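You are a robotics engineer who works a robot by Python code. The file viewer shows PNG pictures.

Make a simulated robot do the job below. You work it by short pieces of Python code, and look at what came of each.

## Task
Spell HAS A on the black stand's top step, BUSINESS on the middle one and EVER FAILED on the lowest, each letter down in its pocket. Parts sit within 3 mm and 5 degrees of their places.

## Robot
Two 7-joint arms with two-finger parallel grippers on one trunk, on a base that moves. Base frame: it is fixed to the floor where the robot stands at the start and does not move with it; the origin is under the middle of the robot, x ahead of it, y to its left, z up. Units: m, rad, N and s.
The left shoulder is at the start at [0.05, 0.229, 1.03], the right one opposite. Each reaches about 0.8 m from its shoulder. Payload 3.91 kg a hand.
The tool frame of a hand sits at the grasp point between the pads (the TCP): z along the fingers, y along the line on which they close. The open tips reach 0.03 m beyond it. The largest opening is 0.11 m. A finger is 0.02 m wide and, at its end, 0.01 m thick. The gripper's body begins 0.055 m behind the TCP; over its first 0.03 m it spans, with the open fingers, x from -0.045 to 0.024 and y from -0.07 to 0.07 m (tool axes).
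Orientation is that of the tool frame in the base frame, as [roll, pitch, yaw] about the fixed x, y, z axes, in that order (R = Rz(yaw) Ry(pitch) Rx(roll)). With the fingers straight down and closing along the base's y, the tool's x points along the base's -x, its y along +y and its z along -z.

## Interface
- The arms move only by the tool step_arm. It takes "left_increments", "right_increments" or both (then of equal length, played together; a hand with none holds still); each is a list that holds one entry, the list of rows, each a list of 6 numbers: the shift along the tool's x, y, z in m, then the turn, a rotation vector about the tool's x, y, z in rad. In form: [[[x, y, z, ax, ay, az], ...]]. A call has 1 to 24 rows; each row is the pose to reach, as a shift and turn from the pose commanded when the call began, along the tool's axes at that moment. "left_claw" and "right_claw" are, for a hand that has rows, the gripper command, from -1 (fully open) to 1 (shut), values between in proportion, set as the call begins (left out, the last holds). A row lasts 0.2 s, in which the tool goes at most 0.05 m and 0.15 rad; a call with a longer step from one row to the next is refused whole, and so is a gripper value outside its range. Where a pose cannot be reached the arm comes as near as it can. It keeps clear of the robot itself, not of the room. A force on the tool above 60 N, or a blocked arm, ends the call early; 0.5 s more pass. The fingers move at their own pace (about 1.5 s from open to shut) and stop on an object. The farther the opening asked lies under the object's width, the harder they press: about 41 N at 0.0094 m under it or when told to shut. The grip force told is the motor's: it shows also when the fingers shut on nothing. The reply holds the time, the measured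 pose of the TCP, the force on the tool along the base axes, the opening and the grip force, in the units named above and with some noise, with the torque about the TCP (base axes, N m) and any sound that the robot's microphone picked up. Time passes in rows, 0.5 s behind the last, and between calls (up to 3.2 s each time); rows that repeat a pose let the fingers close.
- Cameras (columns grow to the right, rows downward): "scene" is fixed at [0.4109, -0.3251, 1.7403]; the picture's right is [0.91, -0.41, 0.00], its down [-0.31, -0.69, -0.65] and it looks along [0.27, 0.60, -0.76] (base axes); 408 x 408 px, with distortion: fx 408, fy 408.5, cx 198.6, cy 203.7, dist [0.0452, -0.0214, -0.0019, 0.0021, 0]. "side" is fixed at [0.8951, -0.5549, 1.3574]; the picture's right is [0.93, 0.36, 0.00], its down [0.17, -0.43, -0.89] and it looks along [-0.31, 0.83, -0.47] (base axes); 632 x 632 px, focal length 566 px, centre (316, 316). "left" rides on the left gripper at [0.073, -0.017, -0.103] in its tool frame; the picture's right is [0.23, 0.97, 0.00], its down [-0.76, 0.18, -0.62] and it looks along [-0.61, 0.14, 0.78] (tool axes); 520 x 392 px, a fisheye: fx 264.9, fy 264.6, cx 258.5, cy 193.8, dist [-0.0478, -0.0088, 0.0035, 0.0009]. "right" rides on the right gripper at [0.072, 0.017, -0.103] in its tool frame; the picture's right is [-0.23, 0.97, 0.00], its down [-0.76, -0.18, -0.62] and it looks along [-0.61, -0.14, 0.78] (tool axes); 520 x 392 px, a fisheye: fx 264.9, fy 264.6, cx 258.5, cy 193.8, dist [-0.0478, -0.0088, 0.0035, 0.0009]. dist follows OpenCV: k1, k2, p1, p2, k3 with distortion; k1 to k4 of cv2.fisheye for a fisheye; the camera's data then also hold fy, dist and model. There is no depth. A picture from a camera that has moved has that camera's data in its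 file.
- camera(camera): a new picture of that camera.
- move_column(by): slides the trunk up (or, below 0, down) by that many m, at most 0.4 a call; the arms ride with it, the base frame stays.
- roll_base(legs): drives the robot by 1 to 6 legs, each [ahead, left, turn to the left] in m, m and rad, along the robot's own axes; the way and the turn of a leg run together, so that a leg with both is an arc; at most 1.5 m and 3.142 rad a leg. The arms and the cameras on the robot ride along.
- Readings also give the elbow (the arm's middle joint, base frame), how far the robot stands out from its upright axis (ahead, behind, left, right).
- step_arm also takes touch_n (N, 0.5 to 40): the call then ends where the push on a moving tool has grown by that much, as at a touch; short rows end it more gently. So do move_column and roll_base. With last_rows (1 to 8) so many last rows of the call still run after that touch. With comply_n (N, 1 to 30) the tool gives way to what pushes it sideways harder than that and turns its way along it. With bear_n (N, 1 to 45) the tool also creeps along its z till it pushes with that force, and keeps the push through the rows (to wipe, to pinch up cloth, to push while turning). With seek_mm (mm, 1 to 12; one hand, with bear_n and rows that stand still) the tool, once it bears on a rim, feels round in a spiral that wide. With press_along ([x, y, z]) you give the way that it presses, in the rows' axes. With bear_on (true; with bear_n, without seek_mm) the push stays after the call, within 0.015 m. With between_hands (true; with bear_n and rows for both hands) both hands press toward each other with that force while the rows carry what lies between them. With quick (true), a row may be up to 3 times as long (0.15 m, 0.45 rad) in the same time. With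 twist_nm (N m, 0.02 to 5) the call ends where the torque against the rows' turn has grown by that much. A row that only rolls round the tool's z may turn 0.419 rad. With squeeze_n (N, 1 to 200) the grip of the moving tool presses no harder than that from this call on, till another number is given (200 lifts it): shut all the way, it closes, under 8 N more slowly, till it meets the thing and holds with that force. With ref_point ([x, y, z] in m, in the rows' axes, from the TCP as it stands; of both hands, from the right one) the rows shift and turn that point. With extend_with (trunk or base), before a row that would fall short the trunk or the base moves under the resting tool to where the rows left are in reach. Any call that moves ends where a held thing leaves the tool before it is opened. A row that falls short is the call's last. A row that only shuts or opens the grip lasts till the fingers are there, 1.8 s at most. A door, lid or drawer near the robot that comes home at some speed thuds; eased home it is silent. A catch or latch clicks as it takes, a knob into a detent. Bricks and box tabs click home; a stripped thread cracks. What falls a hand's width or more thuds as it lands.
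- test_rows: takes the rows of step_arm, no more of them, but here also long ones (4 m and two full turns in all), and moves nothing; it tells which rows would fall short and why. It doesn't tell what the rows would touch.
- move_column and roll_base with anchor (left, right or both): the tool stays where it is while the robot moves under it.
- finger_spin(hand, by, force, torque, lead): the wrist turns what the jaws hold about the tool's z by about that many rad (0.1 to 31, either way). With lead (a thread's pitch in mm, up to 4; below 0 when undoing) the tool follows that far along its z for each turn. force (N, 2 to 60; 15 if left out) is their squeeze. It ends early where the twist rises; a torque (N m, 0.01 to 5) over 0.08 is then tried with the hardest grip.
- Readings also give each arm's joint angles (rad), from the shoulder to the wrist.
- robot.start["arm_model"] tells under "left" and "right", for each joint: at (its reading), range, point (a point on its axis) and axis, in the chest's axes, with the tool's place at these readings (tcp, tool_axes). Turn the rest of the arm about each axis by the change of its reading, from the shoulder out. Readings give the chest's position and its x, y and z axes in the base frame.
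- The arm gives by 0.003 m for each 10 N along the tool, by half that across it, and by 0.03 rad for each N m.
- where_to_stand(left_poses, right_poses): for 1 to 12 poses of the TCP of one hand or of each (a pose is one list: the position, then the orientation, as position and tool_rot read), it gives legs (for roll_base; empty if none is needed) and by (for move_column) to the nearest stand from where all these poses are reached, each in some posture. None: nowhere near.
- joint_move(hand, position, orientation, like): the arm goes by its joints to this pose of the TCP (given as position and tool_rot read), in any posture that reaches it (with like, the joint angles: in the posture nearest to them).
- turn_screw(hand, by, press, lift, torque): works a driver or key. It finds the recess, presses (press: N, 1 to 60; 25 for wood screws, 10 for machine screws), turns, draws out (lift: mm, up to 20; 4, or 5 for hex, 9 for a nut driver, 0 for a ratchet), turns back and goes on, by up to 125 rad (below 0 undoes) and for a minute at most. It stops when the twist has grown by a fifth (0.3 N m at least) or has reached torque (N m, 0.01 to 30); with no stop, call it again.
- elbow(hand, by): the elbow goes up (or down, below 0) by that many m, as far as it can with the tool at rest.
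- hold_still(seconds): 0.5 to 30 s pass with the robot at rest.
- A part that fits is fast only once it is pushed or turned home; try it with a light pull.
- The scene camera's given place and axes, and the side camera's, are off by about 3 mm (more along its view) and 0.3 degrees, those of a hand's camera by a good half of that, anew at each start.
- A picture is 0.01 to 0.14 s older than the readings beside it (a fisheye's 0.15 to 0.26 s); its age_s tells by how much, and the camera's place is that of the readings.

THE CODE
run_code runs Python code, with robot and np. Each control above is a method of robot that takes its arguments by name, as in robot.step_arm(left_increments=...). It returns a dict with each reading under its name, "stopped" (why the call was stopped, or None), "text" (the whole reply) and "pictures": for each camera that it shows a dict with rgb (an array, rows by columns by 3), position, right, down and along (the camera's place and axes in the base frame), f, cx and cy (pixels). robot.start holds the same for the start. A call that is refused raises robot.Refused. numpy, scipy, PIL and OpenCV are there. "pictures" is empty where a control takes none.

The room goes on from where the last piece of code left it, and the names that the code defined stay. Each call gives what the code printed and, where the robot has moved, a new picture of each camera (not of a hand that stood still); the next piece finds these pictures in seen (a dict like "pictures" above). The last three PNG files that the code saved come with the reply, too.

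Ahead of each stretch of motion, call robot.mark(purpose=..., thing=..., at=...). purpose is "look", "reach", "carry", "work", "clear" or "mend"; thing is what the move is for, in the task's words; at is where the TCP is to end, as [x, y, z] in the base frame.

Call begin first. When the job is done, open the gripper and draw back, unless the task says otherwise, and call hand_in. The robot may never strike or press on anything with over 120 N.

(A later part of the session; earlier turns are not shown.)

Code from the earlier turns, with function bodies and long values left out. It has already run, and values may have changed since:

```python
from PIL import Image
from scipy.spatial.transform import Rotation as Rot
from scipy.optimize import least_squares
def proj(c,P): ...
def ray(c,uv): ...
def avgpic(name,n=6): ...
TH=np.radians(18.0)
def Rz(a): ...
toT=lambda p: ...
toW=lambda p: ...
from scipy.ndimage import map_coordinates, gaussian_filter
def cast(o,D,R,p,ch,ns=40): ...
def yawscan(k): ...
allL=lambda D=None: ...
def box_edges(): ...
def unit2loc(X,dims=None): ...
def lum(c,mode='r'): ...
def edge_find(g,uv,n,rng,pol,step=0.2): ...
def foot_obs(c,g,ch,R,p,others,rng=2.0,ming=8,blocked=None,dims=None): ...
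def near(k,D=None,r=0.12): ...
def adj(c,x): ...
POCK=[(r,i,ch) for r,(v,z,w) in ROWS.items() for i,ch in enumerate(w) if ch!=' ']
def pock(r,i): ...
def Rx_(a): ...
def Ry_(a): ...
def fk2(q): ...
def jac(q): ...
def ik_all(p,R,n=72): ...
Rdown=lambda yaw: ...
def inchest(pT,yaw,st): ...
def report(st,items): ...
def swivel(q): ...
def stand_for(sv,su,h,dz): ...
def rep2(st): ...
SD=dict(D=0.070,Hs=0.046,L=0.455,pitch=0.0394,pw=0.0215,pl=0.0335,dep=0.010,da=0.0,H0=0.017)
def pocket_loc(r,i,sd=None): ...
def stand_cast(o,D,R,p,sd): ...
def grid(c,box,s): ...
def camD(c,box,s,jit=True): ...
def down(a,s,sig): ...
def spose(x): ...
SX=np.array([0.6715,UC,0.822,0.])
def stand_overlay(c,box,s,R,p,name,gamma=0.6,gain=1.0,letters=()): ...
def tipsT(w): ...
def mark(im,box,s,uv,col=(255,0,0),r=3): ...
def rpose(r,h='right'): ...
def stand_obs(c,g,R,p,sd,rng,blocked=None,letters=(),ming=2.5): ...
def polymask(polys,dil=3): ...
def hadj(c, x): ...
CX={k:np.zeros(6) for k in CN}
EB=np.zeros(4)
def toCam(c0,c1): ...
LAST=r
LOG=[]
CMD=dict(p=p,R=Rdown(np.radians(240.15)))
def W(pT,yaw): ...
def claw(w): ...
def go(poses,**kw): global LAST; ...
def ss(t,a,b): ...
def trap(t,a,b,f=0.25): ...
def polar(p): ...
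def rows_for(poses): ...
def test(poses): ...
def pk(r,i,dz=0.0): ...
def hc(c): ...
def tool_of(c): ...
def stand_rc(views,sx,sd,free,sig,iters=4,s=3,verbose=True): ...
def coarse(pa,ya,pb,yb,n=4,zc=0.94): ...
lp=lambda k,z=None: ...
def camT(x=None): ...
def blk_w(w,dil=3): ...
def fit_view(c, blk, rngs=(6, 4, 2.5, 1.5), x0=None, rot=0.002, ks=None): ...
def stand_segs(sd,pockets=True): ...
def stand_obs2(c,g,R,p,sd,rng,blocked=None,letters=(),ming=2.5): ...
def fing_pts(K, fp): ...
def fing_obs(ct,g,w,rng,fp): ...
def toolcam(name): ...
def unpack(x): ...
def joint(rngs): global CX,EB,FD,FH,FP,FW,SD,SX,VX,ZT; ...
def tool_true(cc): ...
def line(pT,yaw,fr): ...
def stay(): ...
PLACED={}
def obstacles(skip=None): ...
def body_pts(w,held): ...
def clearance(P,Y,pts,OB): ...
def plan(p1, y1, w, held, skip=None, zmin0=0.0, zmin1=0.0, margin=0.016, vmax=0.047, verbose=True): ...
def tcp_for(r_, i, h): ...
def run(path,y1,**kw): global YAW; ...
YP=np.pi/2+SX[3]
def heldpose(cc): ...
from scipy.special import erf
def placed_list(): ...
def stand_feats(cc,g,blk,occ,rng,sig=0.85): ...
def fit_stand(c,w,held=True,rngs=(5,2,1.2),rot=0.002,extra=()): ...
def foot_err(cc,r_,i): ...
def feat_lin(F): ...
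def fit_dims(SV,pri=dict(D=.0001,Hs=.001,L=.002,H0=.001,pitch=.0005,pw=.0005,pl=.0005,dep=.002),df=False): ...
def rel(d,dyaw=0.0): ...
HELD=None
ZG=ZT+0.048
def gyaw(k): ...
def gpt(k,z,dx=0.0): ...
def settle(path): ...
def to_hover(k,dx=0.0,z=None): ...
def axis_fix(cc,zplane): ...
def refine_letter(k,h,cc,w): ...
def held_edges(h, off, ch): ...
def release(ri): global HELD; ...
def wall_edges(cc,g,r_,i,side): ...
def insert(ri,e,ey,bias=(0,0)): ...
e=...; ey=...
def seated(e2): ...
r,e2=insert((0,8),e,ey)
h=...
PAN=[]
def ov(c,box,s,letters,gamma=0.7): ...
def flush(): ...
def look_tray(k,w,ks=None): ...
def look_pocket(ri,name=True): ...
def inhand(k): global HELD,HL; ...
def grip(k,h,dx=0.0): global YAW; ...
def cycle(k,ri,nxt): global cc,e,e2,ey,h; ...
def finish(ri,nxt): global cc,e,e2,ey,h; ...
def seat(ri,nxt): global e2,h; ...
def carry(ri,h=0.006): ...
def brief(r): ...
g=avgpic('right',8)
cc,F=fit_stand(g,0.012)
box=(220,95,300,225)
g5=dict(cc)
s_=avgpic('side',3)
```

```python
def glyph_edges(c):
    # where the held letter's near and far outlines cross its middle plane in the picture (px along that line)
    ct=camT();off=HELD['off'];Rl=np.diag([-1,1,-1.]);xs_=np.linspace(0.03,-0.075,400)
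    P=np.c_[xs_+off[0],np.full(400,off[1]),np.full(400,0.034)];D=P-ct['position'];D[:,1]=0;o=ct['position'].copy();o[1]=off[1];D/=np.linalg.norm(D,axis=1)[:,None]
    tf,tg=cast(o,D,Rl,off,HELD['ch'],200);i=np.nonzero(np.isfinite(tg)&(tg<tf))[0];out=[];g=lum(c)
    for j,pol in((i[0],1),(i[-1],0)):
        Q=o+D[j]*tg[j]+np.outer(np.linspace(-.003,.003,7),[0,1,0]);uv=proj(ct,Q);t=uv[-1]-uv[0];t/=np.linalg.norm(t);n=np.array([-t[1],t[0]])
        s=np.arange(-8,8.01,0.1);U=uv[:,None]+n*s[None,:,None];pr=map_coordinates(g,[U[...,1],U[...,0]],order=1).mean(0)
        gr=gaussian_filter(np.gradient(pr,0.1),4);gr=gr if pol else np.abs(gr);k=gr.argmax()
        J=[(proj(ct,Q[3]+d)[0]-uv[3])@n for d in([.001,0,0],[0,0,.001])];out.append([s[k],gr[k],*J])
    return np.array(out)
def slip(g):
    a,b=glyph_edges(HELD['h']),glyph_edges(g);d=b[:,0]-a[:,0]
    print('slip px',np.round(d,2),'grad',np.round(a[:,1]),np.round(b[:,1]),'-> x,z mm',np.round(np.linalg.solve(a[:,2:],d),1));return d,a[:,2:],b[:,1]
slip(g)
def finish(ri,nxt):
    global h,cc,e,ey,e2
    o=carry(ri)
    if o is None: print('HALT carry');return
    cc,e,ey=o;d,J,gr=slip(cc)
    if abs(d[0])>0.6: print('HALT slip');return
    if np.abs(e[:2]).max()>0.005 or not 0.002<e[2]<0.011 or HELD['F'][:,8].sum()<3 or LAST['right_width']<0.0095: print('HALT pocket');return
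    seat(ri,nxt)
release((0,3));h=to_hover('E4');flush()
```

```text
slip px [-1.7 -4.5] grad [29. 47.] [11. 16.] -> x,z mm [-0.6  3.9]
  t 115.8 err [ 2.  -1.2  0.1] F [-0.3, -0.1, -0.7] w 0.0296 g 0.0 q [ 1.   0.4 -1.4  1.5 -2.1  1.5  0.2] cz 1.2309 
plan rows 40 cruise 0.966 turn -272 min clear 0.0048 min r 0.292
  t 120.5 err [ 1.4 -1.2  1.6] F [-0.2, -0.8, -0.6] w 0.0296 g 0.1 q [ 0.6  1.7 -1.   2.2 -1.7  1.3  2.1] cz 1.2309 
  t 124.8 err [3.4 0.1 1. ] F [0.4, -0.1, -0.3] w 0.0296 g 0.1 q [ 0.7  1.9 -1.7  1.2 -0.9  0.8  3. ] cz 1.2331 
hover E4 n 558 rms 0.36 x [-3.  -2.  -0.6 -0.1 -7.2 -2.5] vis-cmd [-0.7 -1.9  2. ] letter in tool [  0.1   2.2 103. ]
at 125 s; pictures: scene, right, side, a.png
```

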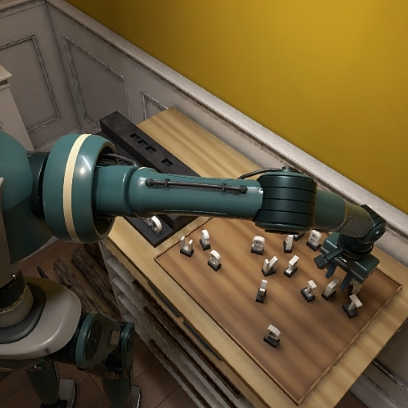

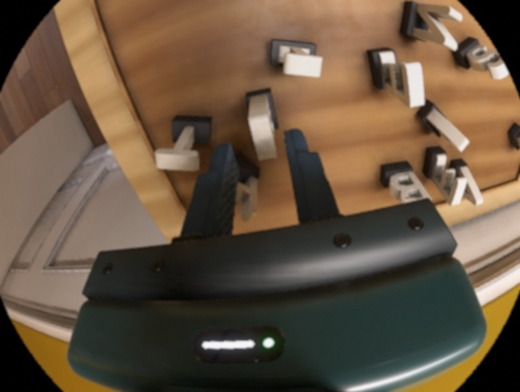

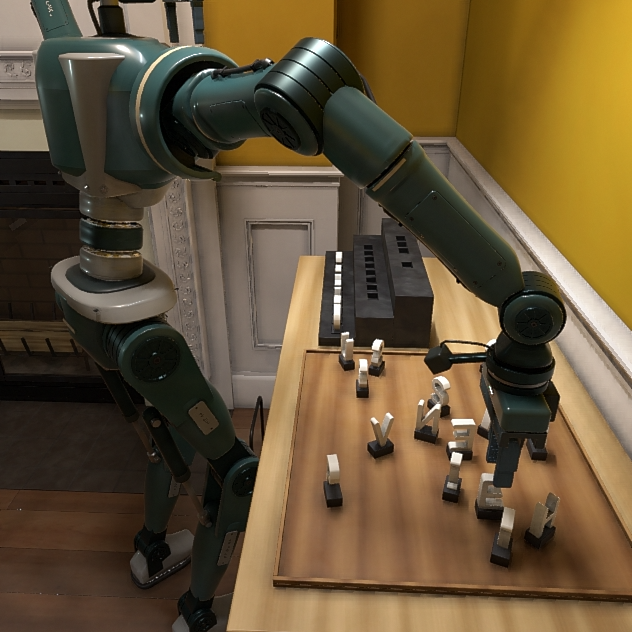

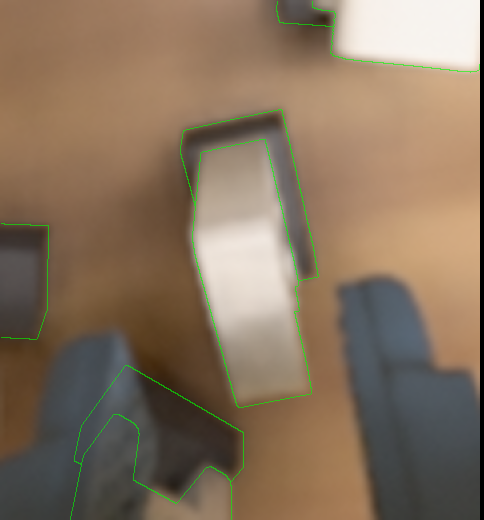

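```python
def check_side(box=(290,235,580,580),s=3):
    s_=avgpic('side',2);return ov(hadj(s_,CX['side']),box,s,allL()+placed_list(),0.7)
Image.fromarray(check_side()).save('b.png')
tx=test(line(gpt('E4',ZG),gyaw('E4'),[.5,1]));print(tx)
if 'every row' in tx: cycle('E4',(0,2),'V')
```

```text
every row is in reach
refine E4 75 [ 0.05 -0.05 -3.87]
  t 126.3 err [ 2.5  2.6 -0.6] F [0.1, -0.3, -0.4] w 0.0296 g 0.0 q [ 0.7  1.7 -1.8  1.1 -0.8  0.7  2.9] cz 1.2331 
  t 127.3 err [ 2.4  2.4 -0.6] F [0.3, 0.6, 0.3] w 0.0114 g 24.9 q [ 0.7  1.7 -1.8  1.1 -0.8  0.7  2.9] cz 1.2331 
closed: n 446 rms 0.34 vis-cmd [-0.4  0.2 -0.3] letter in tool [-0.46 -0.18 47.69] edge dx -0.14 (grad 27)
plan rows 41 cruise 0.984 turn 272 min clear 0.0058 min r 0.296
  t 132.1 err [ 3.   0.7 -0.3] F [-0.6, -0.8, 1.0] w 0.0113 g 25.0 q [ 0.6  1.5 -0.8  2.2 -1.7  1.5  2.1] cz 1.2328 
  t 136.3 err [1.2 1.3 0.1] F [0.4, -0.8, 0.4] w 0.0113 g 24.9 q [ 1.1  0.2 -1.4  1.3 -2.   1.5  0.2] cz 1.231 
stand fit: n 47 walls 8 rms wall 0.27 edge 0.40 x [-0.6 -1.4  0.3 -3.5  2.4  8.1]
foot off pocket mm [ 0.16 -0.83  6.66] yaw 0.0092 tilt [0.002  0.0039]
slip px [  0.1 -10.3] grad [21. 20.] [18. 46.] -> x,z mm [-5.5 13. ]
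  t 137.7 err [ 1.5  1.3 -3.7] F [-0.4, -0.4, 0.8] w 0.0113 g 24.5 q [ 1.1  0.2 -1.4  1.3 -2.   1.5  0.2] cz 1.231 stopped in row 4 (right hand): the force on the to
stand fit: n 48 walls 9 rms wall 0.25 edge 0.32 x [-0.8 -0.7 -2.  -3.3  1.8  5.1]
foot off pocket mm [ 0.01 -0.32  0.28] yaw 0.0069 tilt [0.0002 0.0043]
HALT not seated
at 138 s; pictures: scene, right, side, b.png, a.png
```

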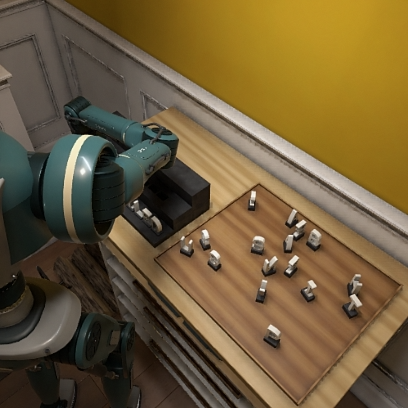

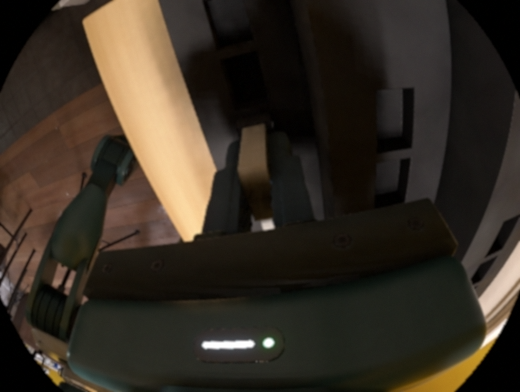

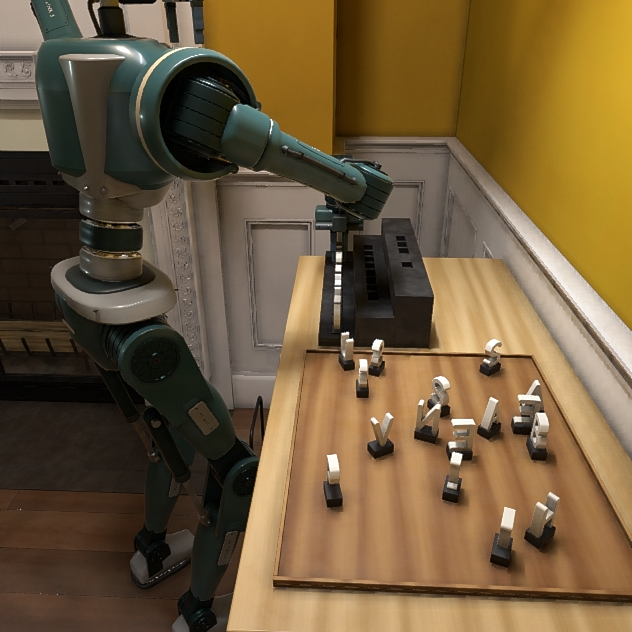

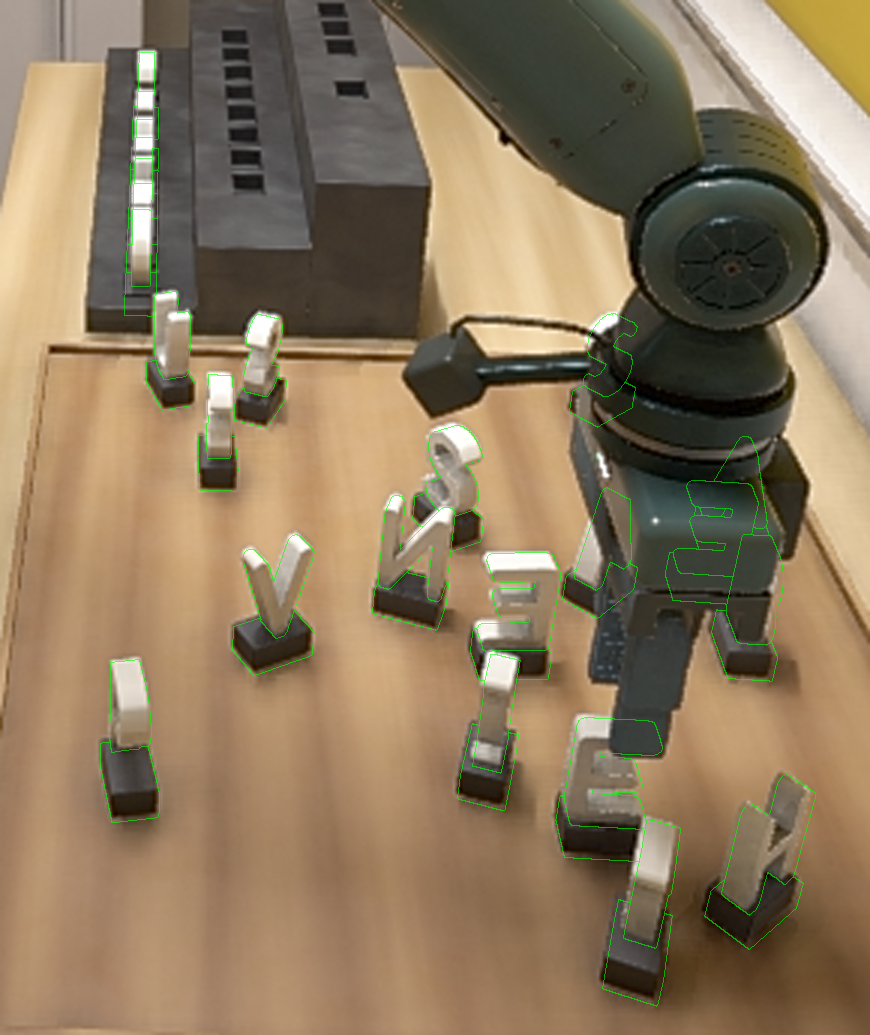

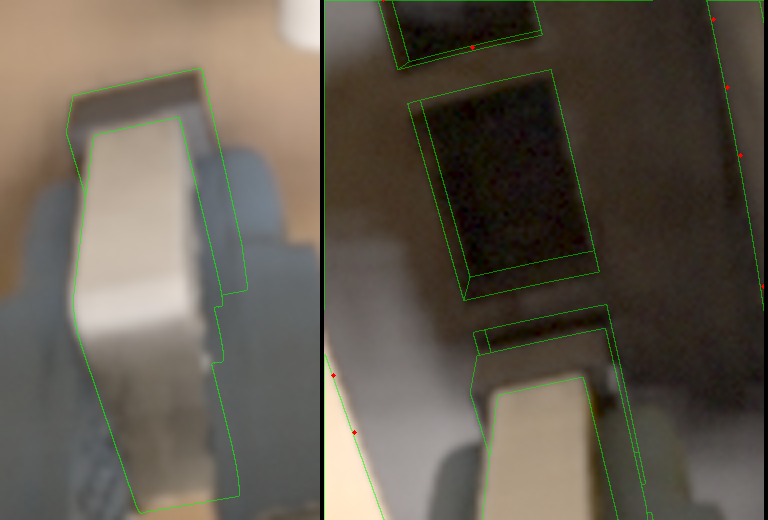

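```python
g=avgpic('right',12);cc,F=fit_stand(g,0.012);print(foot_err(cc,0,2))
res=((proj(cc,F[:,:3])-F[:,5:7])*F[:,3:5]).sum(1)
for f,r_ in zip(F,res):
    if f[8] or abs(f[4])>0.7: print(np.round((toT(f[:3])-pk(0,2))*1e3),np.round(f[3:5],1),'res %.2f sg %.2f'%(r_,f[7]),int(f[8]))
box=(150,0,450,220);im=stand_overlay(cc,box,3,*spose(SX),None,0.5,2.0,letters=[heldpose(cc)]);mark(im,box,3,F[:,5:7],r=2);PAN.append(im)
PAN.append(stand_overlay(cc,(205,35,290,145),8,*spose(SX),None,0.7,5.0,letters=[heldpose(cc)]));flush()
```

```text
stand fit: n 47 walls 9 rms wall 0.22 edge 0.32 x [-0.9 -0.7 -2.  -3.1  1.5  5.5]
(array([ 0.    , -0.0003,  0.0003]), np.float64(0.007316085631423659), array([-0.0001,  0.0041]))
[-11.  73.  -6.] [-1.   0.3] res -0.32 sg 0.14 1
[-11.  83.  -6.] [-1.   0.3] res -0.04 sg 0.17 1
[-0. 61. -6.] [-0.2 -1. ] res -0.34 sg 0.13 1
[70.  3. 39.] [-0.1 -1. ] res 0.30 sg 0.13 1
[81. 14. 39.] [-1. -0.] res -0.30 sg 0.13 1
[81. 25. 39.] [-1. -0.] res -0.38 sg 0.12 1
[ 81. -25.  39.] [-1.  -0.1] res -0.16 sg 0.11 1
[ 81. -14.  39.] [-1.  -0.1] res -0.19 sg 0.13 1
[151. -83.  84.] [-0.8 -0.5] res 0.10 sg 0.20 1
at 138 s; pictures: a.png
```

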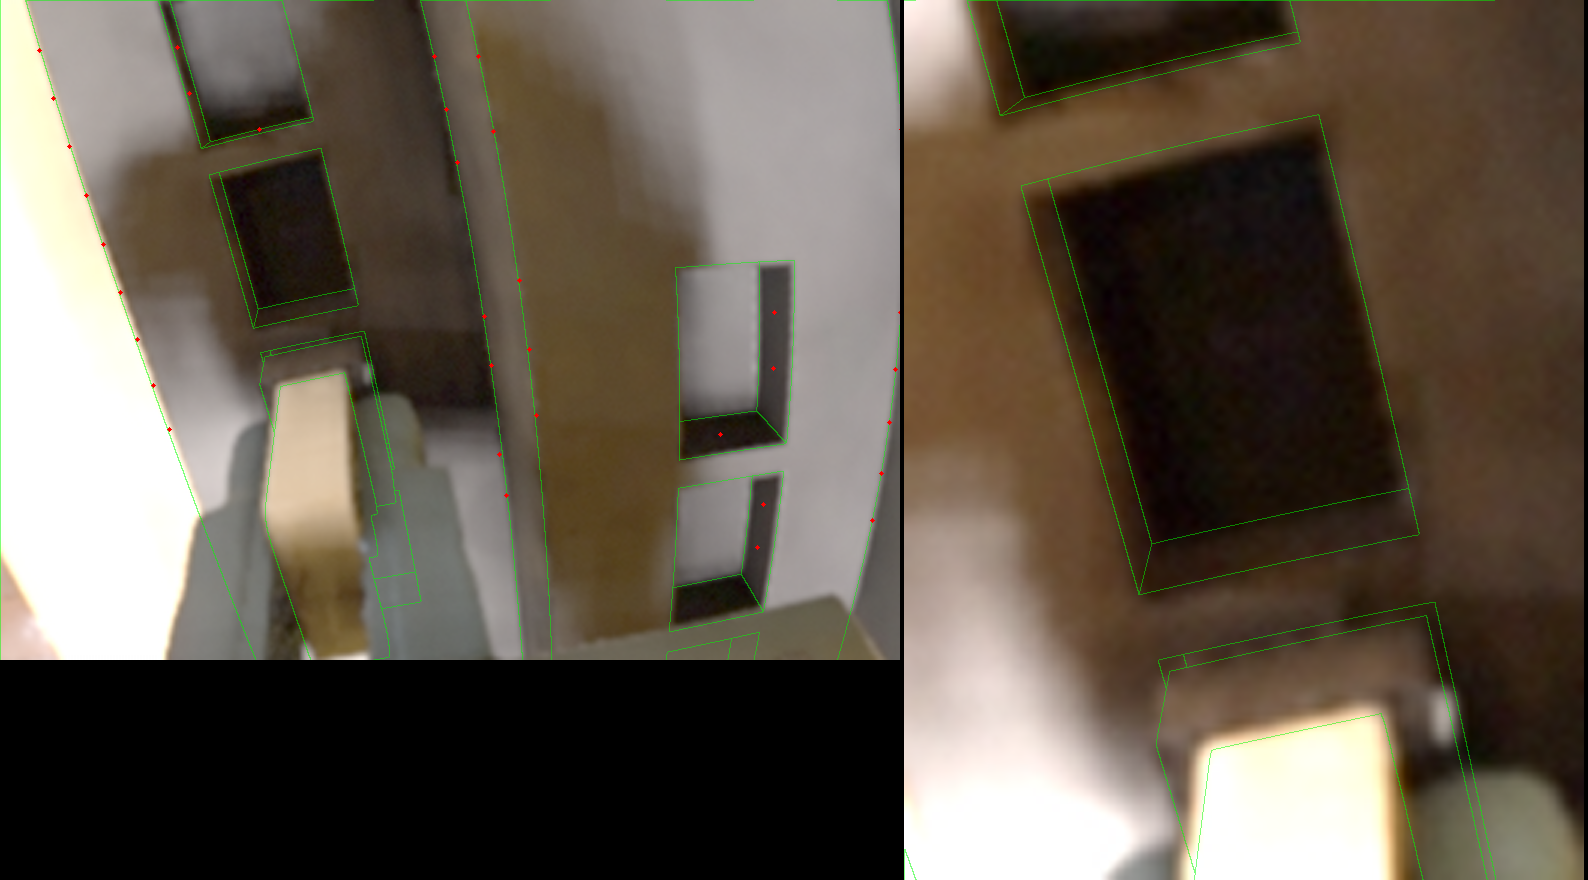

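```python
robot.mark(purpose='work',thing='letter E',at=list(toW(tcp_for(0,2,-0.011))))
r=robot.step_arm(right_increments=[[[0,0,0,0,0,0]]*3],bear_n=6,seek_mm=2);LAST=r
print([l for l in r['text'].split('\n') if not l.startswith('left')])
cc,e2,ey2=look_pocket((0,2));slip(cc);flush()
```

```text
['clock: 140.5', 'right_position: [0.4914, 0.6484, 0.8555]', 'right_tool_rot: [-3.141, 0.0, 1.888]', 'right_wrist_force: [0.4, 1.0, 1.0]', 'right_mean force: [0.21, -1.05, 2.96]', 'right_moment: [0.01, -0.01, -0.02]', 'right_width: 0.0113', 'right_grasp_force: 24.5', 'right_joint angles: [1.061, 0.227, -1.401, 1.281, -2.059, 1.471, 0.197]', 'right_elbow: [0.6216, 0.3832, 1.0842]', "right joints allow a turn about the tool's z of: [3.142, -3.142]", 'the right tool went since the first touch: [-0.0002, -0.0003, -0.0107]', 'trunk travel left (down, up): [-0.452, 0.051]', 'robot x, y, heading: [0.2193, 0.244, 1.049]', 'stands out: [0.574, 0.295, 0.534, 0.346]', 'chest position: [0.2208, 0.2454, 1.2309]', 'chest axes: [[0.4983, 0.867, 0.0001], [-0.867, 0.4983, 0.0], [0.0, -0.0001, 1.0]]', 'stopped in row 3 (right hand): it sank and bears again, or is held from two sides; the commanded pose is now the measured one']
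stand fit: n 39 walls 8 rms wall 0.18 edge 0.31 x [-0.4 -0.8 -1.4 -4.1  1.1  2.7]
foot off pocket mm [ -0.41  -0.18 -10.66] yaw 0.0033 tilt [0.0008 0.0052]
slip px [ 0.1 -8.7] grad [21. 20.] [11.  6.] -> x,z mm [-4.6 11. ]
at 140 s; pictures: scene, right, side, a.png
```

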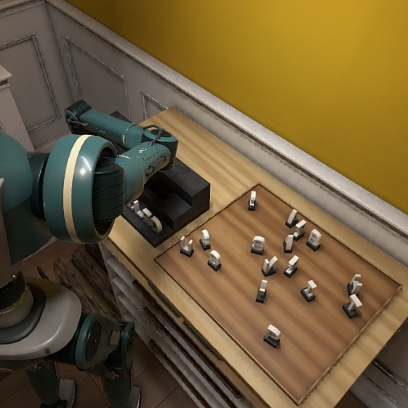

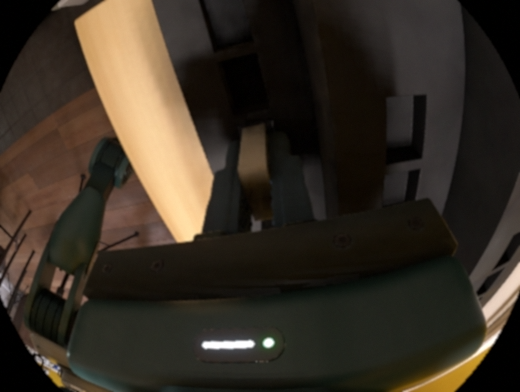

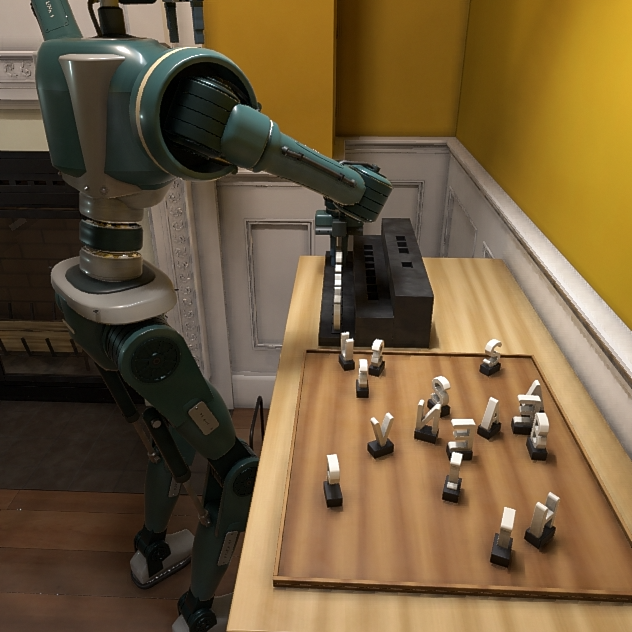

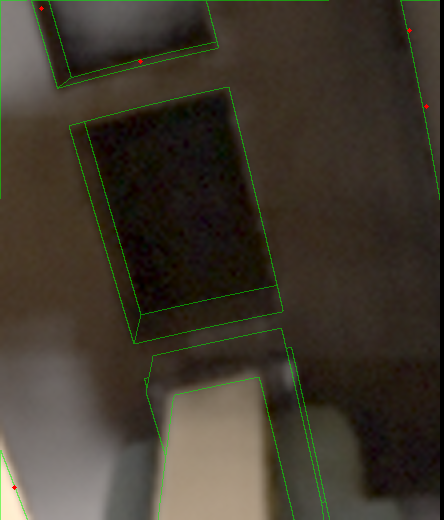

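```python
def resync(cc,ri):
    Ra=rpose(LAST)[1];Rb=tool_of(robot.camera(camera='right')['pictures']['right'])[1]
    CMD['R']=Rot.from_matrix([Ra,Rb]).mean().as_matrix();CMD['p']=axis_fix(cc,pk(*ri)[2]-0.01)
    print('R off',toT(Rot.from_matrix(CMD['R']@Rdown(TH+YP).T).as_rotvec()))
resync(cc,(0,2))
BIAS=np.array([-0.00025,-0.00015])
def insert(ri,e,ey):
    h=e[2];d=(BIAS-e[:2])*0.95;ey=ey*0.6 if abs(ey)>0.007 else 0.0
    zs=[h-0.001,h*0.6,h*0.25,-0.001,-0.004,-0.007,-0.0093,-0.0108,-0.0122,-0.0136,-0.015]
    poses=[rel([d[0],d[1],z-h],-ey) for z in zs];r=go(poses,touch_n=4)
    cc,e2,ey2=look_pocket(ri,None);CMD['R']=poses[-1][1];CMD['p']=axis_fix(cc,pk(*ri)[2]-0.01)
    if r['stopped'] and -0.003<e2[2]<0.002 and np.abs(e2[:2]).max()<0.0018:
        global LAST
        robot.mark(purpose='work',thing='letter '+HELD['ch'],at=list(toW(tcp_for(*ri,-0.011))))
        r=LAST=robot.step_arm(right_increments=[[[0,0,0,0,0,0]]*3],bear_n=6,seek_mm=2)
        print('SEEK',[l for l in r['text'].split('\n') if 'since the first' in l],r['stopped'])
        cc,e2,ey2=look_pocket(ri,None);resync(cc,ri)
    return r,e2
release((0,2));h=to_hover('V');flush()
```

```text
R off [-0.0005  0.0001  0.0012]
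  t 141.0 err [-0.7 -1.6 -0.1] F [-1.3, 0.2, 0.9] w 0.0298 g 0.1 q [ 1.1  0.2 -1.4  1.3 -2.1  1.5  0.2] cz 1.231 
plan rows 20 cruise 0.926 turn -62 min clear 0.0048 min r 0.251
  t 145.3 err [ 1.8 -0.8 -1.6] F [0.2, -0.1, -0.2] w 0.0298 g 0.0 q [ 0.7  2.1 -1.7  2.  -1.5  0.6  0. ] cz 1.2311 
hover V n 407 rms 0.39 x [-0.5 -2.7  0.7  2.2 -0.  -3.2] vis-cmd [ 1.6 -1.5  0.9] letter in tool [ -1.1  -1.5 101.9]
at 145 s; pictures: scene, right, side, a.png
```

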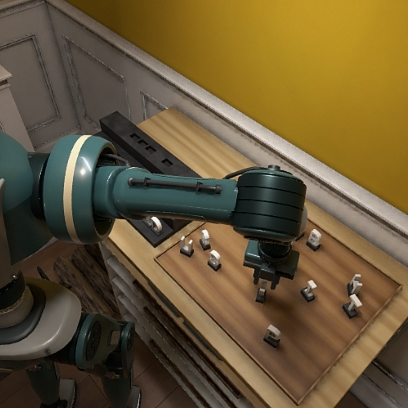

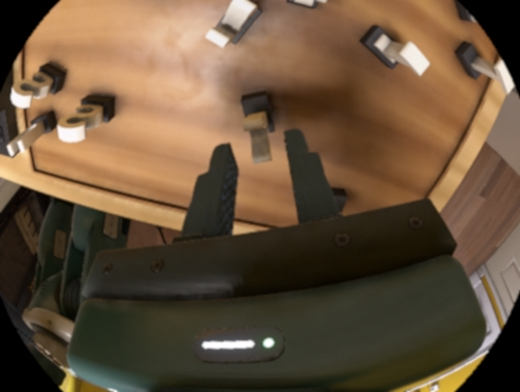

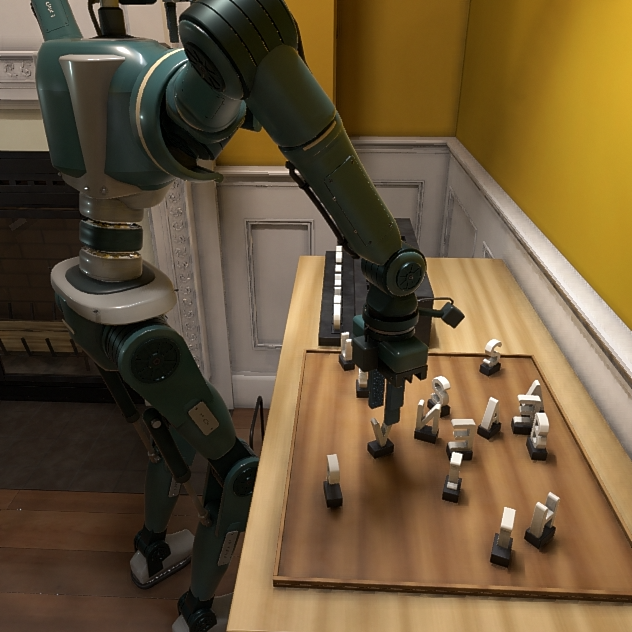

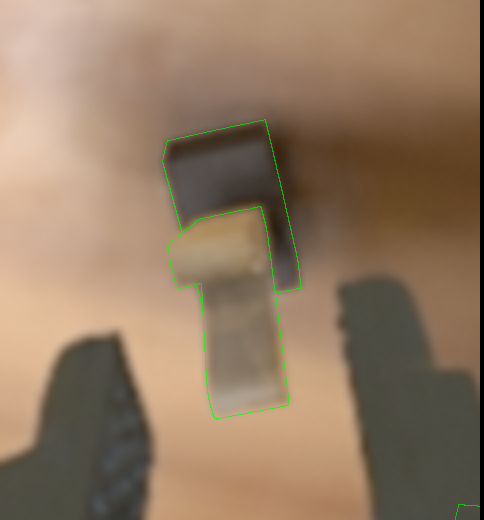

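```python
def show_res(cc,ri):
    F=HELD['F'];res=((proj(cc,F[:,:3])-F[:,5:7])*F[:,3:5]).sum(1)
    for f,r_ in zip(F,res):
        if abs(f[4])>0.8: print(np.round((toT(f[:3])-pk(*ri))*1e3),np.round(f[3:5],1),'res %.2f sg %.2f'%(r_,f[7]),int(f[8]))
if grip('V',h) is not None and 0.0095<LAST['right_width']<0.0135:
    cc,e,ey=carry((0,1));slip(cc);show_res(cc,(0,1))
    box=(150,0,450,220);im=stand_overlay(cc,box,3,*spose(SX),None,0.5,2.0,letters=[heldpose(cc)]);mark(im,box,3,HELD['F'][:,5:7],r=2);PAN.append(im)
flush()
```

```text
refine V 62 [-0.25  0.02  1.43]
  t 146.6 err [ 0.1 -0.4 -1.6] F [0.2, 0.6, -0.5] w 0.0298 g 0.1 q [ 0.7  2.  -1.8  1.9 -1.6  0.5  0.1] cz 1.2311 
  t 147.8 err [ 0.1 -0.4 -1.6] F [0.0, 0.3, -0.1] w 0.0115 g 23.4 q [ 0.7  2.  -1.8  1.9 -1.6  0.5  0.1] cz 1.2311 
closed: n 362 rms 0.53 vis-cmd [-0.4 -0.8 -0.7] letter in tool [ 0.68 -0.5  47.29] edge dx -0.59 (grad 19)
plan rows 23 cruise 0.94 turn 62 min clear 0.0058 min r 0.252
  t 152.7 err [ 0.   2.3 -0.2] F [0.3, 0.1, -0.2] w 0.0115 g 23.2 q [ 1.1  0.1 -1.4  1.1 -2.1  1.5  0.1] cz 1.2323 
stand fit: n 42 walls 2 rms wall 0.01 edge 0.31 x [-1.4 -0.   0.5 -0.5 -0.5  5.9]
foot off pocket mm [-1.34  1.69  7.53] yaw 0.0056 tilt [-0.0001 -0.0038]
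slip px [0. 0.] grad [23. 28.] [14. 43.] -> x,z mm [-0. -0.]
at 153 s; pictures: scene, right, side, a.png
```

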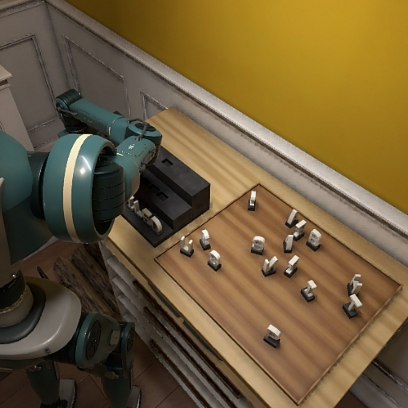

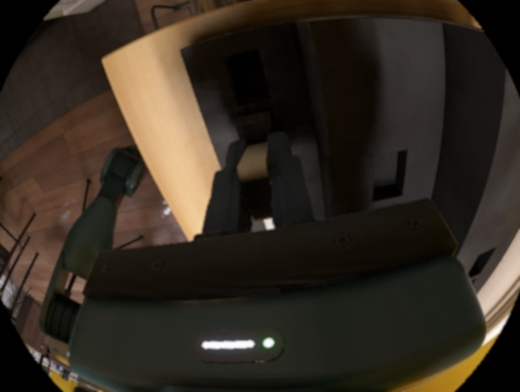

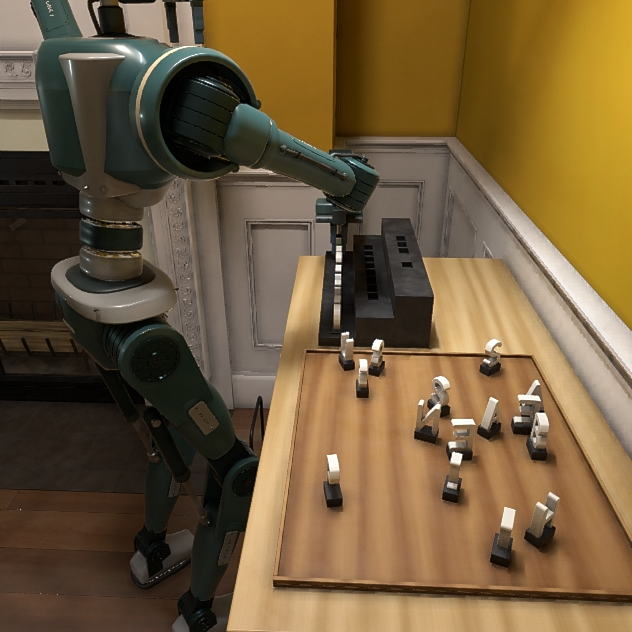

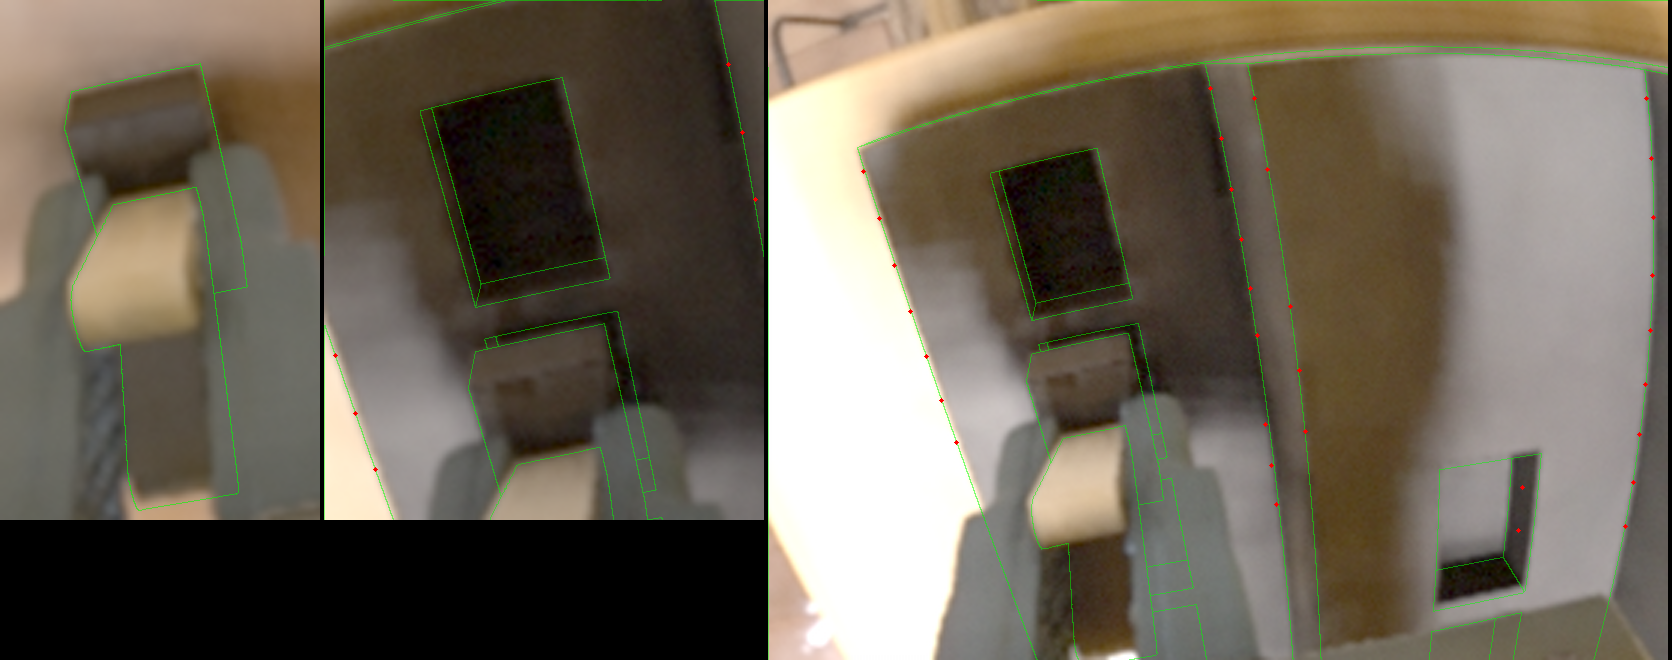

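```python
_sf=stand_feats
def step_feats(cc,g,blk,occ,rng,sig=0.85):
    R,p=spose(SX);sd=SD;F=[];w,l,d=sd['pw']/2,sd['pl']/2,sd['dep'];o=(cc['position']-p)@R;segs=[]
    for k in range(3):
        for s in(-1,1):
            for z in ([k*sd['Hs']] if (o[1]-s*sd['L']/2)*s<0 else [-sd['H0']]):
                segs.append((np.array([(k-.45)*sd['D'],s*sd['L']/2,z]),np.array([(k+.45)*sd['D'],s*sd['L']/2,z]),0))
    for r_,i,ch in POCK:
        if (r_,i) in PLACED: continue
        C=pocket_loc(r_,i)
        if np.linalg.norm(C-o)>0.22: continue
        for s in(-1,1):
            for z in(0,-d):
                segs.append((C+[s*w,-l*.62,z],C+[s*w,l*.62,z],2));segs.append((C+[-w*.55,s*l,z],C+[w*.55,s*l,z],2))
    for a,b,kind in segs:
        n=max(1,int(round(np.linalg.norm(b-a)/0.011)))
        for j in range(n):
            Pl=a+(b-a)*((j+np.linspace(0.05,.95,9))/n)[:,None];P=Pl@R.T+p
            if np.linalg.norm(P[4]-cc['position'])>0.26 or (P[4]-cc['position'])@cc['along']<0.03: continue
            uv=proj(cc,P);t=uv[-1]-uv[0]
            if np.linalg.norm(t)<4: continue
            t/=np.linalg.norm(t);N=np.array([t[1],-t[0]]);half=3.0
            ends=np.concatenate([uv[[0,4,8]]+N*s for s in(-half-min(rng,1.5),0,half+min(rng,1.5))])
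            if ends.min()<1 or ends[:,0].max()>518 or ends[:,1].max()>300 or np.hypot(*(ends-[258,194]).T).max()>262 or blk(ends).any(): continue
            D=ray(cc,ends)
            if any(np.isfinite(np.minimum(*cast(cc['position'],D,R2,p2,ch,12))).any() for ch,R2,p2 in occ): continue
            sf=np.arange(-4.2,4.2,0.05);lab,tt=stand_cast(cc['position'],ray(cc,uv[4]+N*sf[:,None]),R,p,sd)
            if kind==0: lab=(lab>0).astype(int)
            bd=np.nonzero(np.diff(lab))[0];e=sf[bd]+0.025
            if len(e)!=1 or abs(e[0])>0.2 or (kind and min(tt[bd[0]],tt[bd[0]+1])<np.linalg.norm(P[4]-cc['position'])-0.003): continue
            rg=min(rng,3.0);ds=np.arange(-rg,rg+.01,0.1);s=np.arange(-half,half+.01,0.5)
            Q=uv[None,None]+N*(ds[:,None]+s[None])[:,:,None,None]
            pr=map_coordinates(g,[Q[...,1],Q[...,0]],order=1,mode='nearest').mean(-1)
            A=np.stack([np.ones_like(s),0.5+0.5*erf(s/(sig*1.414))],-1)
            co=np.linalg.lstsq(A,pr.T,rcond=None)[0];err=((A@co-pr.T)**2).sum(0);var=((pr-pr.mean(1,keepdims=True))**2).sum(1)+1e-6;sc=err/var
            if kind==0: sc=np.where(co[1]*(lab[0]-lab[-1])>0,sc,9)
            elif min(lab[0],lab[-1])<4: sc=np.where(co[1]*(lab[0]-lab[-1])>0,sc,9)
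            i=sc.argmin()
            if i in(0,len(ds)-1) or sc[i]>0.05 or abs(co[1,i])<max(3.5,0.3*pr[i].mean()): continue
            dl=ds[i]+0.1*0.5*(sc[i-1]-sc[i+1])/(sc[i-1]-2*sc[i]+sc[i+1])
            F.append(np.r_[P[4],N,uv[4]+N*(dl-EB[2]*np.sign(co[1,i])*min(1,abs(co[1,i])/pr[i].mean())),(0.3 if kind else 0.4)*np.sqrt(1+sc[i]/0.02),kind])
    return np.array(F).reshape(-1,9)
def stand_feats(cc,g,blk,occ,rng,sig=0.85):
    A=_sf(cc,g,blk,occ,rng);Rs,ps=spose(SX)
    A=A[~((A[:,8]==0)&(np.abs(((A[:,:3]-ps)@Rs)[:,1])>SD['L']/2-1e-4))]
    return np.vstack([A,step_feats(cc,g,blk,occ,rng)])
gV=avgpic('right',10);cc,F=fit_stand(gV,0.012,rngs=(4,3,2,1.2));HELD['F']=F;print(foot_err(cc,0,1));show_res(cc,(0,1))
box=(150,0,450,220);im=stand_overlay(cc,box,4,*spose(SX),None,0.5,2.0,letters=[heldpose(cc)]);mark(im,box,4,HELD['F'][:,5:7],r=2);PAN.append(im);flush()
```

```text
stand fit: n 54 walls 26 rms wall 0.01 edge 0.31 x [-1.5 -0.5  0.5 -1.1 -1.2  4.9]
(array([-0.0014,  0.0012,  0.0075]), np.float64(0.004561161815979815), array([-0.0008, -0.0033]))
[-0. 22.  0.] [-0.2 -1. ] res 0.16 sg 0.32 2
[-0. 56.  0.] [-0.2 -1. ] res -0.03 sg 0.32 2
[140. -61.  90.] [-0.4 -0.9] res -0.51 sg 0.31 2
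at 153 s; pictures: a.png
```

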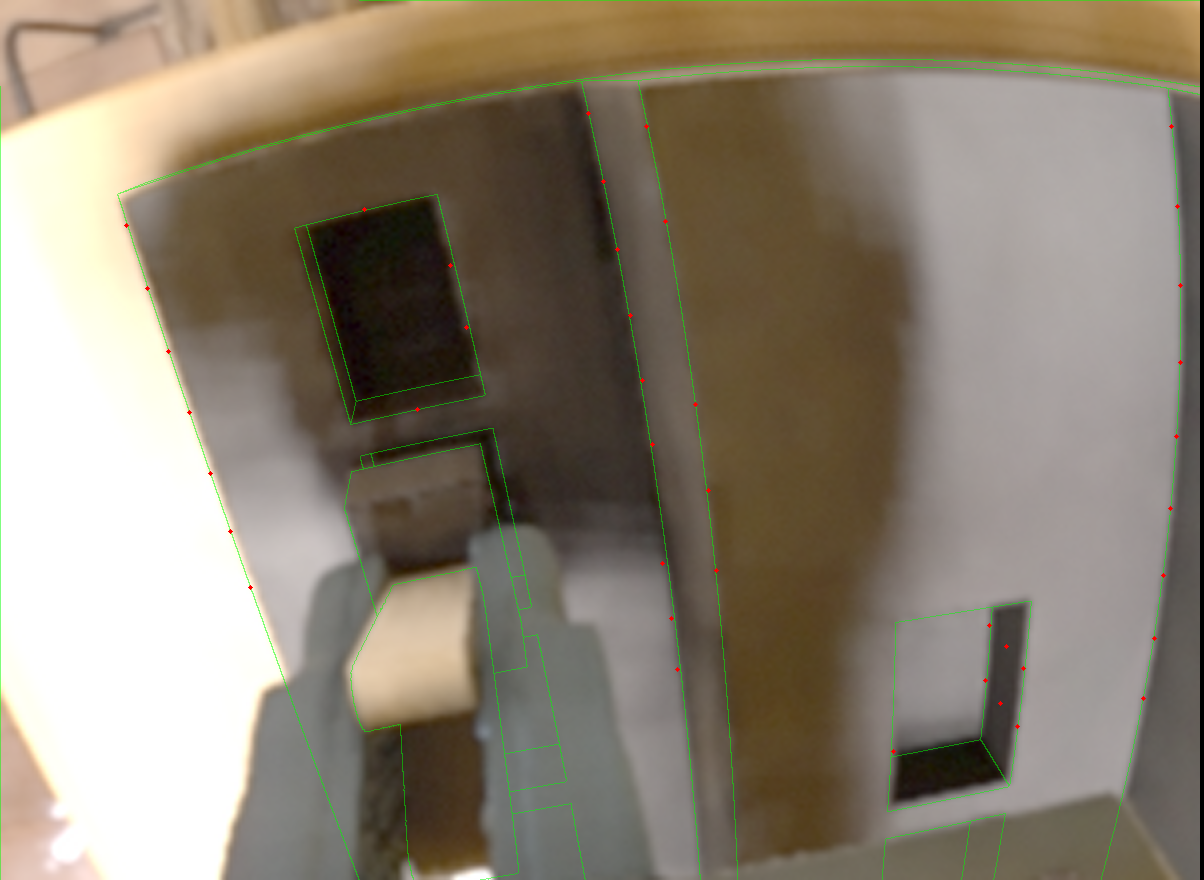

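```python
Rs,ps=spose(SX)
Fe=step_feats(cc,lum(gV,'m'),blk_w(0.012,2),[],3.0);SD['L']=0.4485;Fe=step_feats(cc,lum(gV,'m'),blk_w(0.012,2),[],3.0);Fe=Fe[Fe[:,8]==0]
for f in Fe:
    J=(proj(cc,f[:3]+Rs[:,1]*.001)-proj(cc,f[:3]))[0]@f[3:5];print(np.round((f[:3]-ps)@Rs*1e3,1),'end further by mm %.2f'%(((f[5:7]-proj(cc,f[:3])[0])@f[3:5])/J))
e,ey,tl=foot_err(cc,0,1)
seat((0,1),'E2');flush()
```

```text
[-26.3 224.2 -18.2] end further by mm -0.54
[ -5.2 224.2 -18.2] end further by mm -0.69
[ 15.7 224.2 -18.2] end further by mm -0.23
[ 26.3 224.2 -18.2] end further by mm -0.29
[ 43.8 224.2 -18.2] end further by mm -1.36
[ 54.3 224.3 -18.2] end further by mm -1.37
[ 64.8 224.2 -18.2] end further by mm -1.35
  t 155.1 err [  0.4  -0.6 -15.7] F [0.8, 0.0, 0.2] w 0.0115 g 23.8 q [ 1.1  0.1 -1.4  1.1 -2.1  1.5  0.1] cz 1.2323 stopped in row 9 (right hand): the force on the to
stand fit: n 39 walls 18 rms wall 0.23 edge 0.15 x [-1.  -0.  -1.8 -2.   0.8  3.2]
foot off pocket mm [ -0.49  -0.05 -11.15] yaw 0.0025 tilt [ 0.     -0.0019]
  t 155.6 err [-0.2 -1.8  1.5] F [0.0, 0.3, -0.2] w 0.0296 g 0.1 q [ 1.1  0.1 -1.4  1.1 -2.1  1.5  0.1] cz 1.2323 
plan rows 23 cruise 0.966 turn -87 min clear 0.0047 min r 0.306
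  t 160.6 err [ 0.5 -1.7 -0.5] F [0.1, 0.0, -0.9] w 0.0296 g 0.1 q [ 0.7  1.9 -1.5  1.6 -1.3  0.8  0.3] cz 1.2356 
hover E2 n 506 rms 0.43 x [ 0.2 -3.  -0.7  3.2  5.6 -3. ] vis-cmd [ 1.  -3.8  0.8] letter in tool [ -0.4  -3.4 101.8]
at 161 s; pictures: scene, right, side, a.png
```

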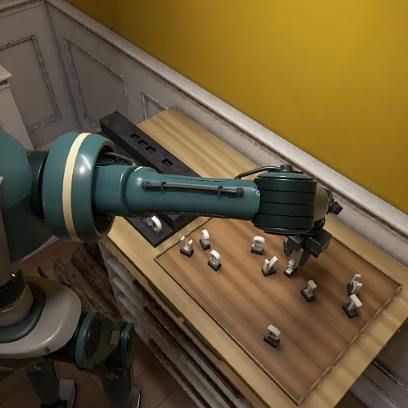

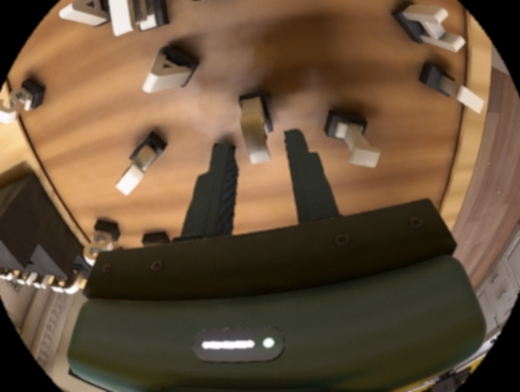

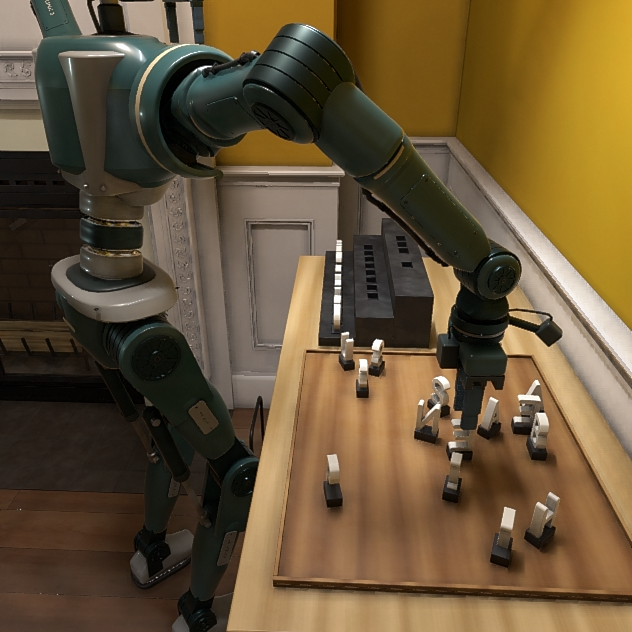

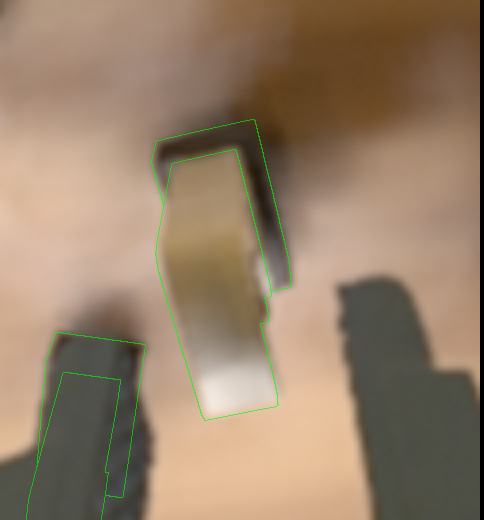

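```python
SD['L']=0.4482
def stand_feats(cc,g,blk,occ,rng,sig=0.85): return np.vstack([_sf(cc,g,blk,occ,rng).reshape(-1,9),step_feats(cc,g,blk,occ,rng)])
def fit_stand(c,w,held=True,rngs=(5,2.5,1.5),rot=0.002,extra=()):
    x=np.zeros(6);g=lum(c,'m');blk=blk_w(w,2);c0=hc(c);cam=lambda x:adj(c0,np.r_[toW(x[:3]),toW(x[3:])])
    for rng in rngs:
        cc=cam(x);occ=placed_list()+list(extra)+[l for l in allL() if np.linalg.norm(l[2]-cc['position'])<0.35]
        occ=[l for l in occ if np.linalg.norm(l[2]-cc['position'])<0.35]
        if held:
            hp=heldpose(cc);occ+=[(hp[0],hp[1],hp[2]+hp[1]@[a,b,0]) for a,b in((-.001,.002),(-.001,-.002))]
        F=stand_feats(cc,g,blk,occ,rng)
        f=lambda x:np.r_[((proj(cam(x),F[:,:3])-F[:,5:7])*F[:,3:5]).sum(1)/F[:,7],x/np.array([.003]*3+[rot,rot,.003])]
        sol=least_squares(f,x,loss='soft_l1',f_scale=1.0,x_scale=1e-3);x=sol.x
    cc=cam(x);res=sol.fun[:-6]*F[:,7];C=np.linalg.inv(sol.jac.T@sol.jac);hh=0.15
    sv=np.sqrt(np.array([1,0,0,0,-hh,0.07])@C@np.array([1,0,0,0,-hh,0.07]));su=np.sqrt(np.array([0,1,0,hh,0,0])@C@np.array([0,1,0,hh,0,0]))
    print('stand fit: n',[int((F[:,8]==k).sum()) for k in range(3)],'rms %.2f'%res.std(),'x',np.round(x*1e3,1),'sigma mm %.2f %.2f'%(sv*1e3,su*1e3))
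    cc['sig']=max(sv,su);return cc,F
if grip('E2',h) is not None and 0.0095<LAST['right_width']<0.0135:
    cc,e,ey=carry((0,0));slip(cc);show_res(cc,(0,0))
    box=(150,0,450,220);im=stand_overlay(cc,box,3,*spose(SX),None,0.5,2.0,letters=[heldpose(cc)]);mark(im,box,3,HELD['F'][:,5:7],r=2);PAN.append(im)
flush()
```

```text
refine E2 71 [-0.21 -0.17 18.77]
  t 161.9 err [ 1.   1.5 -0.9] F [0.1, 0.3, -0.4] w 0.0296 g 0.1 q [ 0.7  1.8 -1.6  1.6 -1.3  0.7  0.3] cz 1.2323 
  t 163.3 err [ 1.3  1.1 -0.8] F [0.0, 0.8, 0.4] w 0.0117 g 25.3 q [ 0.7  1.8 -1.6  1.6 -1.3  0.7  0.3] cz 1.2323 
closed: n 389 rms 0.40 vis-cmd [ 0.6 -0.1 -0.6] letter in tool [-0.59 -0.16 47.37] edge dx 2.10 (grad 3)
plan rows 24 cruise 0.984 turn 86 min clear 0.0058 min r 0.31
  t 168.4 err [-1.4  2.3  1.5] F [-0.2, 0.1, 0.6] w 0.0114 g 24.8 q [ 1.2 -0.1 -1.4  0.8 -2.   1.4  0. ] cz 1.2324 
stand fit: n [39, 0, 0] rms 0.45 x [-0.3 -0.7 -0.1 -0.3 -0.7  1.9] sigma mm 0.07 0.09
foot off pocket mm [-2.81  1.84  8.51] yaw 0.0011 tilt [ 0.0013 -0.0019]
slip px [-1.1 -2.6] grad [28. 42.] [26. 29.] -> x,z mm [-0.2  2. ]
[-29.  29.   0.] [-0.3 -1. ] res 1.24 sg 0.52 0
[-6. 29.  0.] [-0.2 -1. ] res 0.06 sg 0.26 0
[ 6. 29.  0.] [-0.2 -1. ] res 0.46 sg 0.34 0
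[17. 29.  0.] [-0.2 -1. ] res 0.38 sg 0.28 0
[29. 29.  0.] [-0.2 -1. ] res -0.01 sg 0.30 0
[41. 29. 45.] [-0.1 -1. ] res -0.64 sg 0.34 0
[52. 29. 45.] [-0.1 -1. ] res -0.54 sg 0.29 0
[64. 29. 45.] [-0.1 -1. ] res 0.08 sg 0.27 0
[76. 29. 45.] [-0.1 -1. ] res -0.07 sg 0.28 0
[87. 29. 45.] [-0.1 -1. ] res -0.14 sg 0.27 0
[99. 29. 45.] [-0. -1.] res -0.06 sg 0.26 0
[111.  29.  90.] [-0.1 -1. ] res 0.08 sg 0.28 0
[ 16.  29. -18.] [-0.2 -1. ] res -1.36 sg 0.54 0
at 168 s; pictures: scene, right, side, a.png
```

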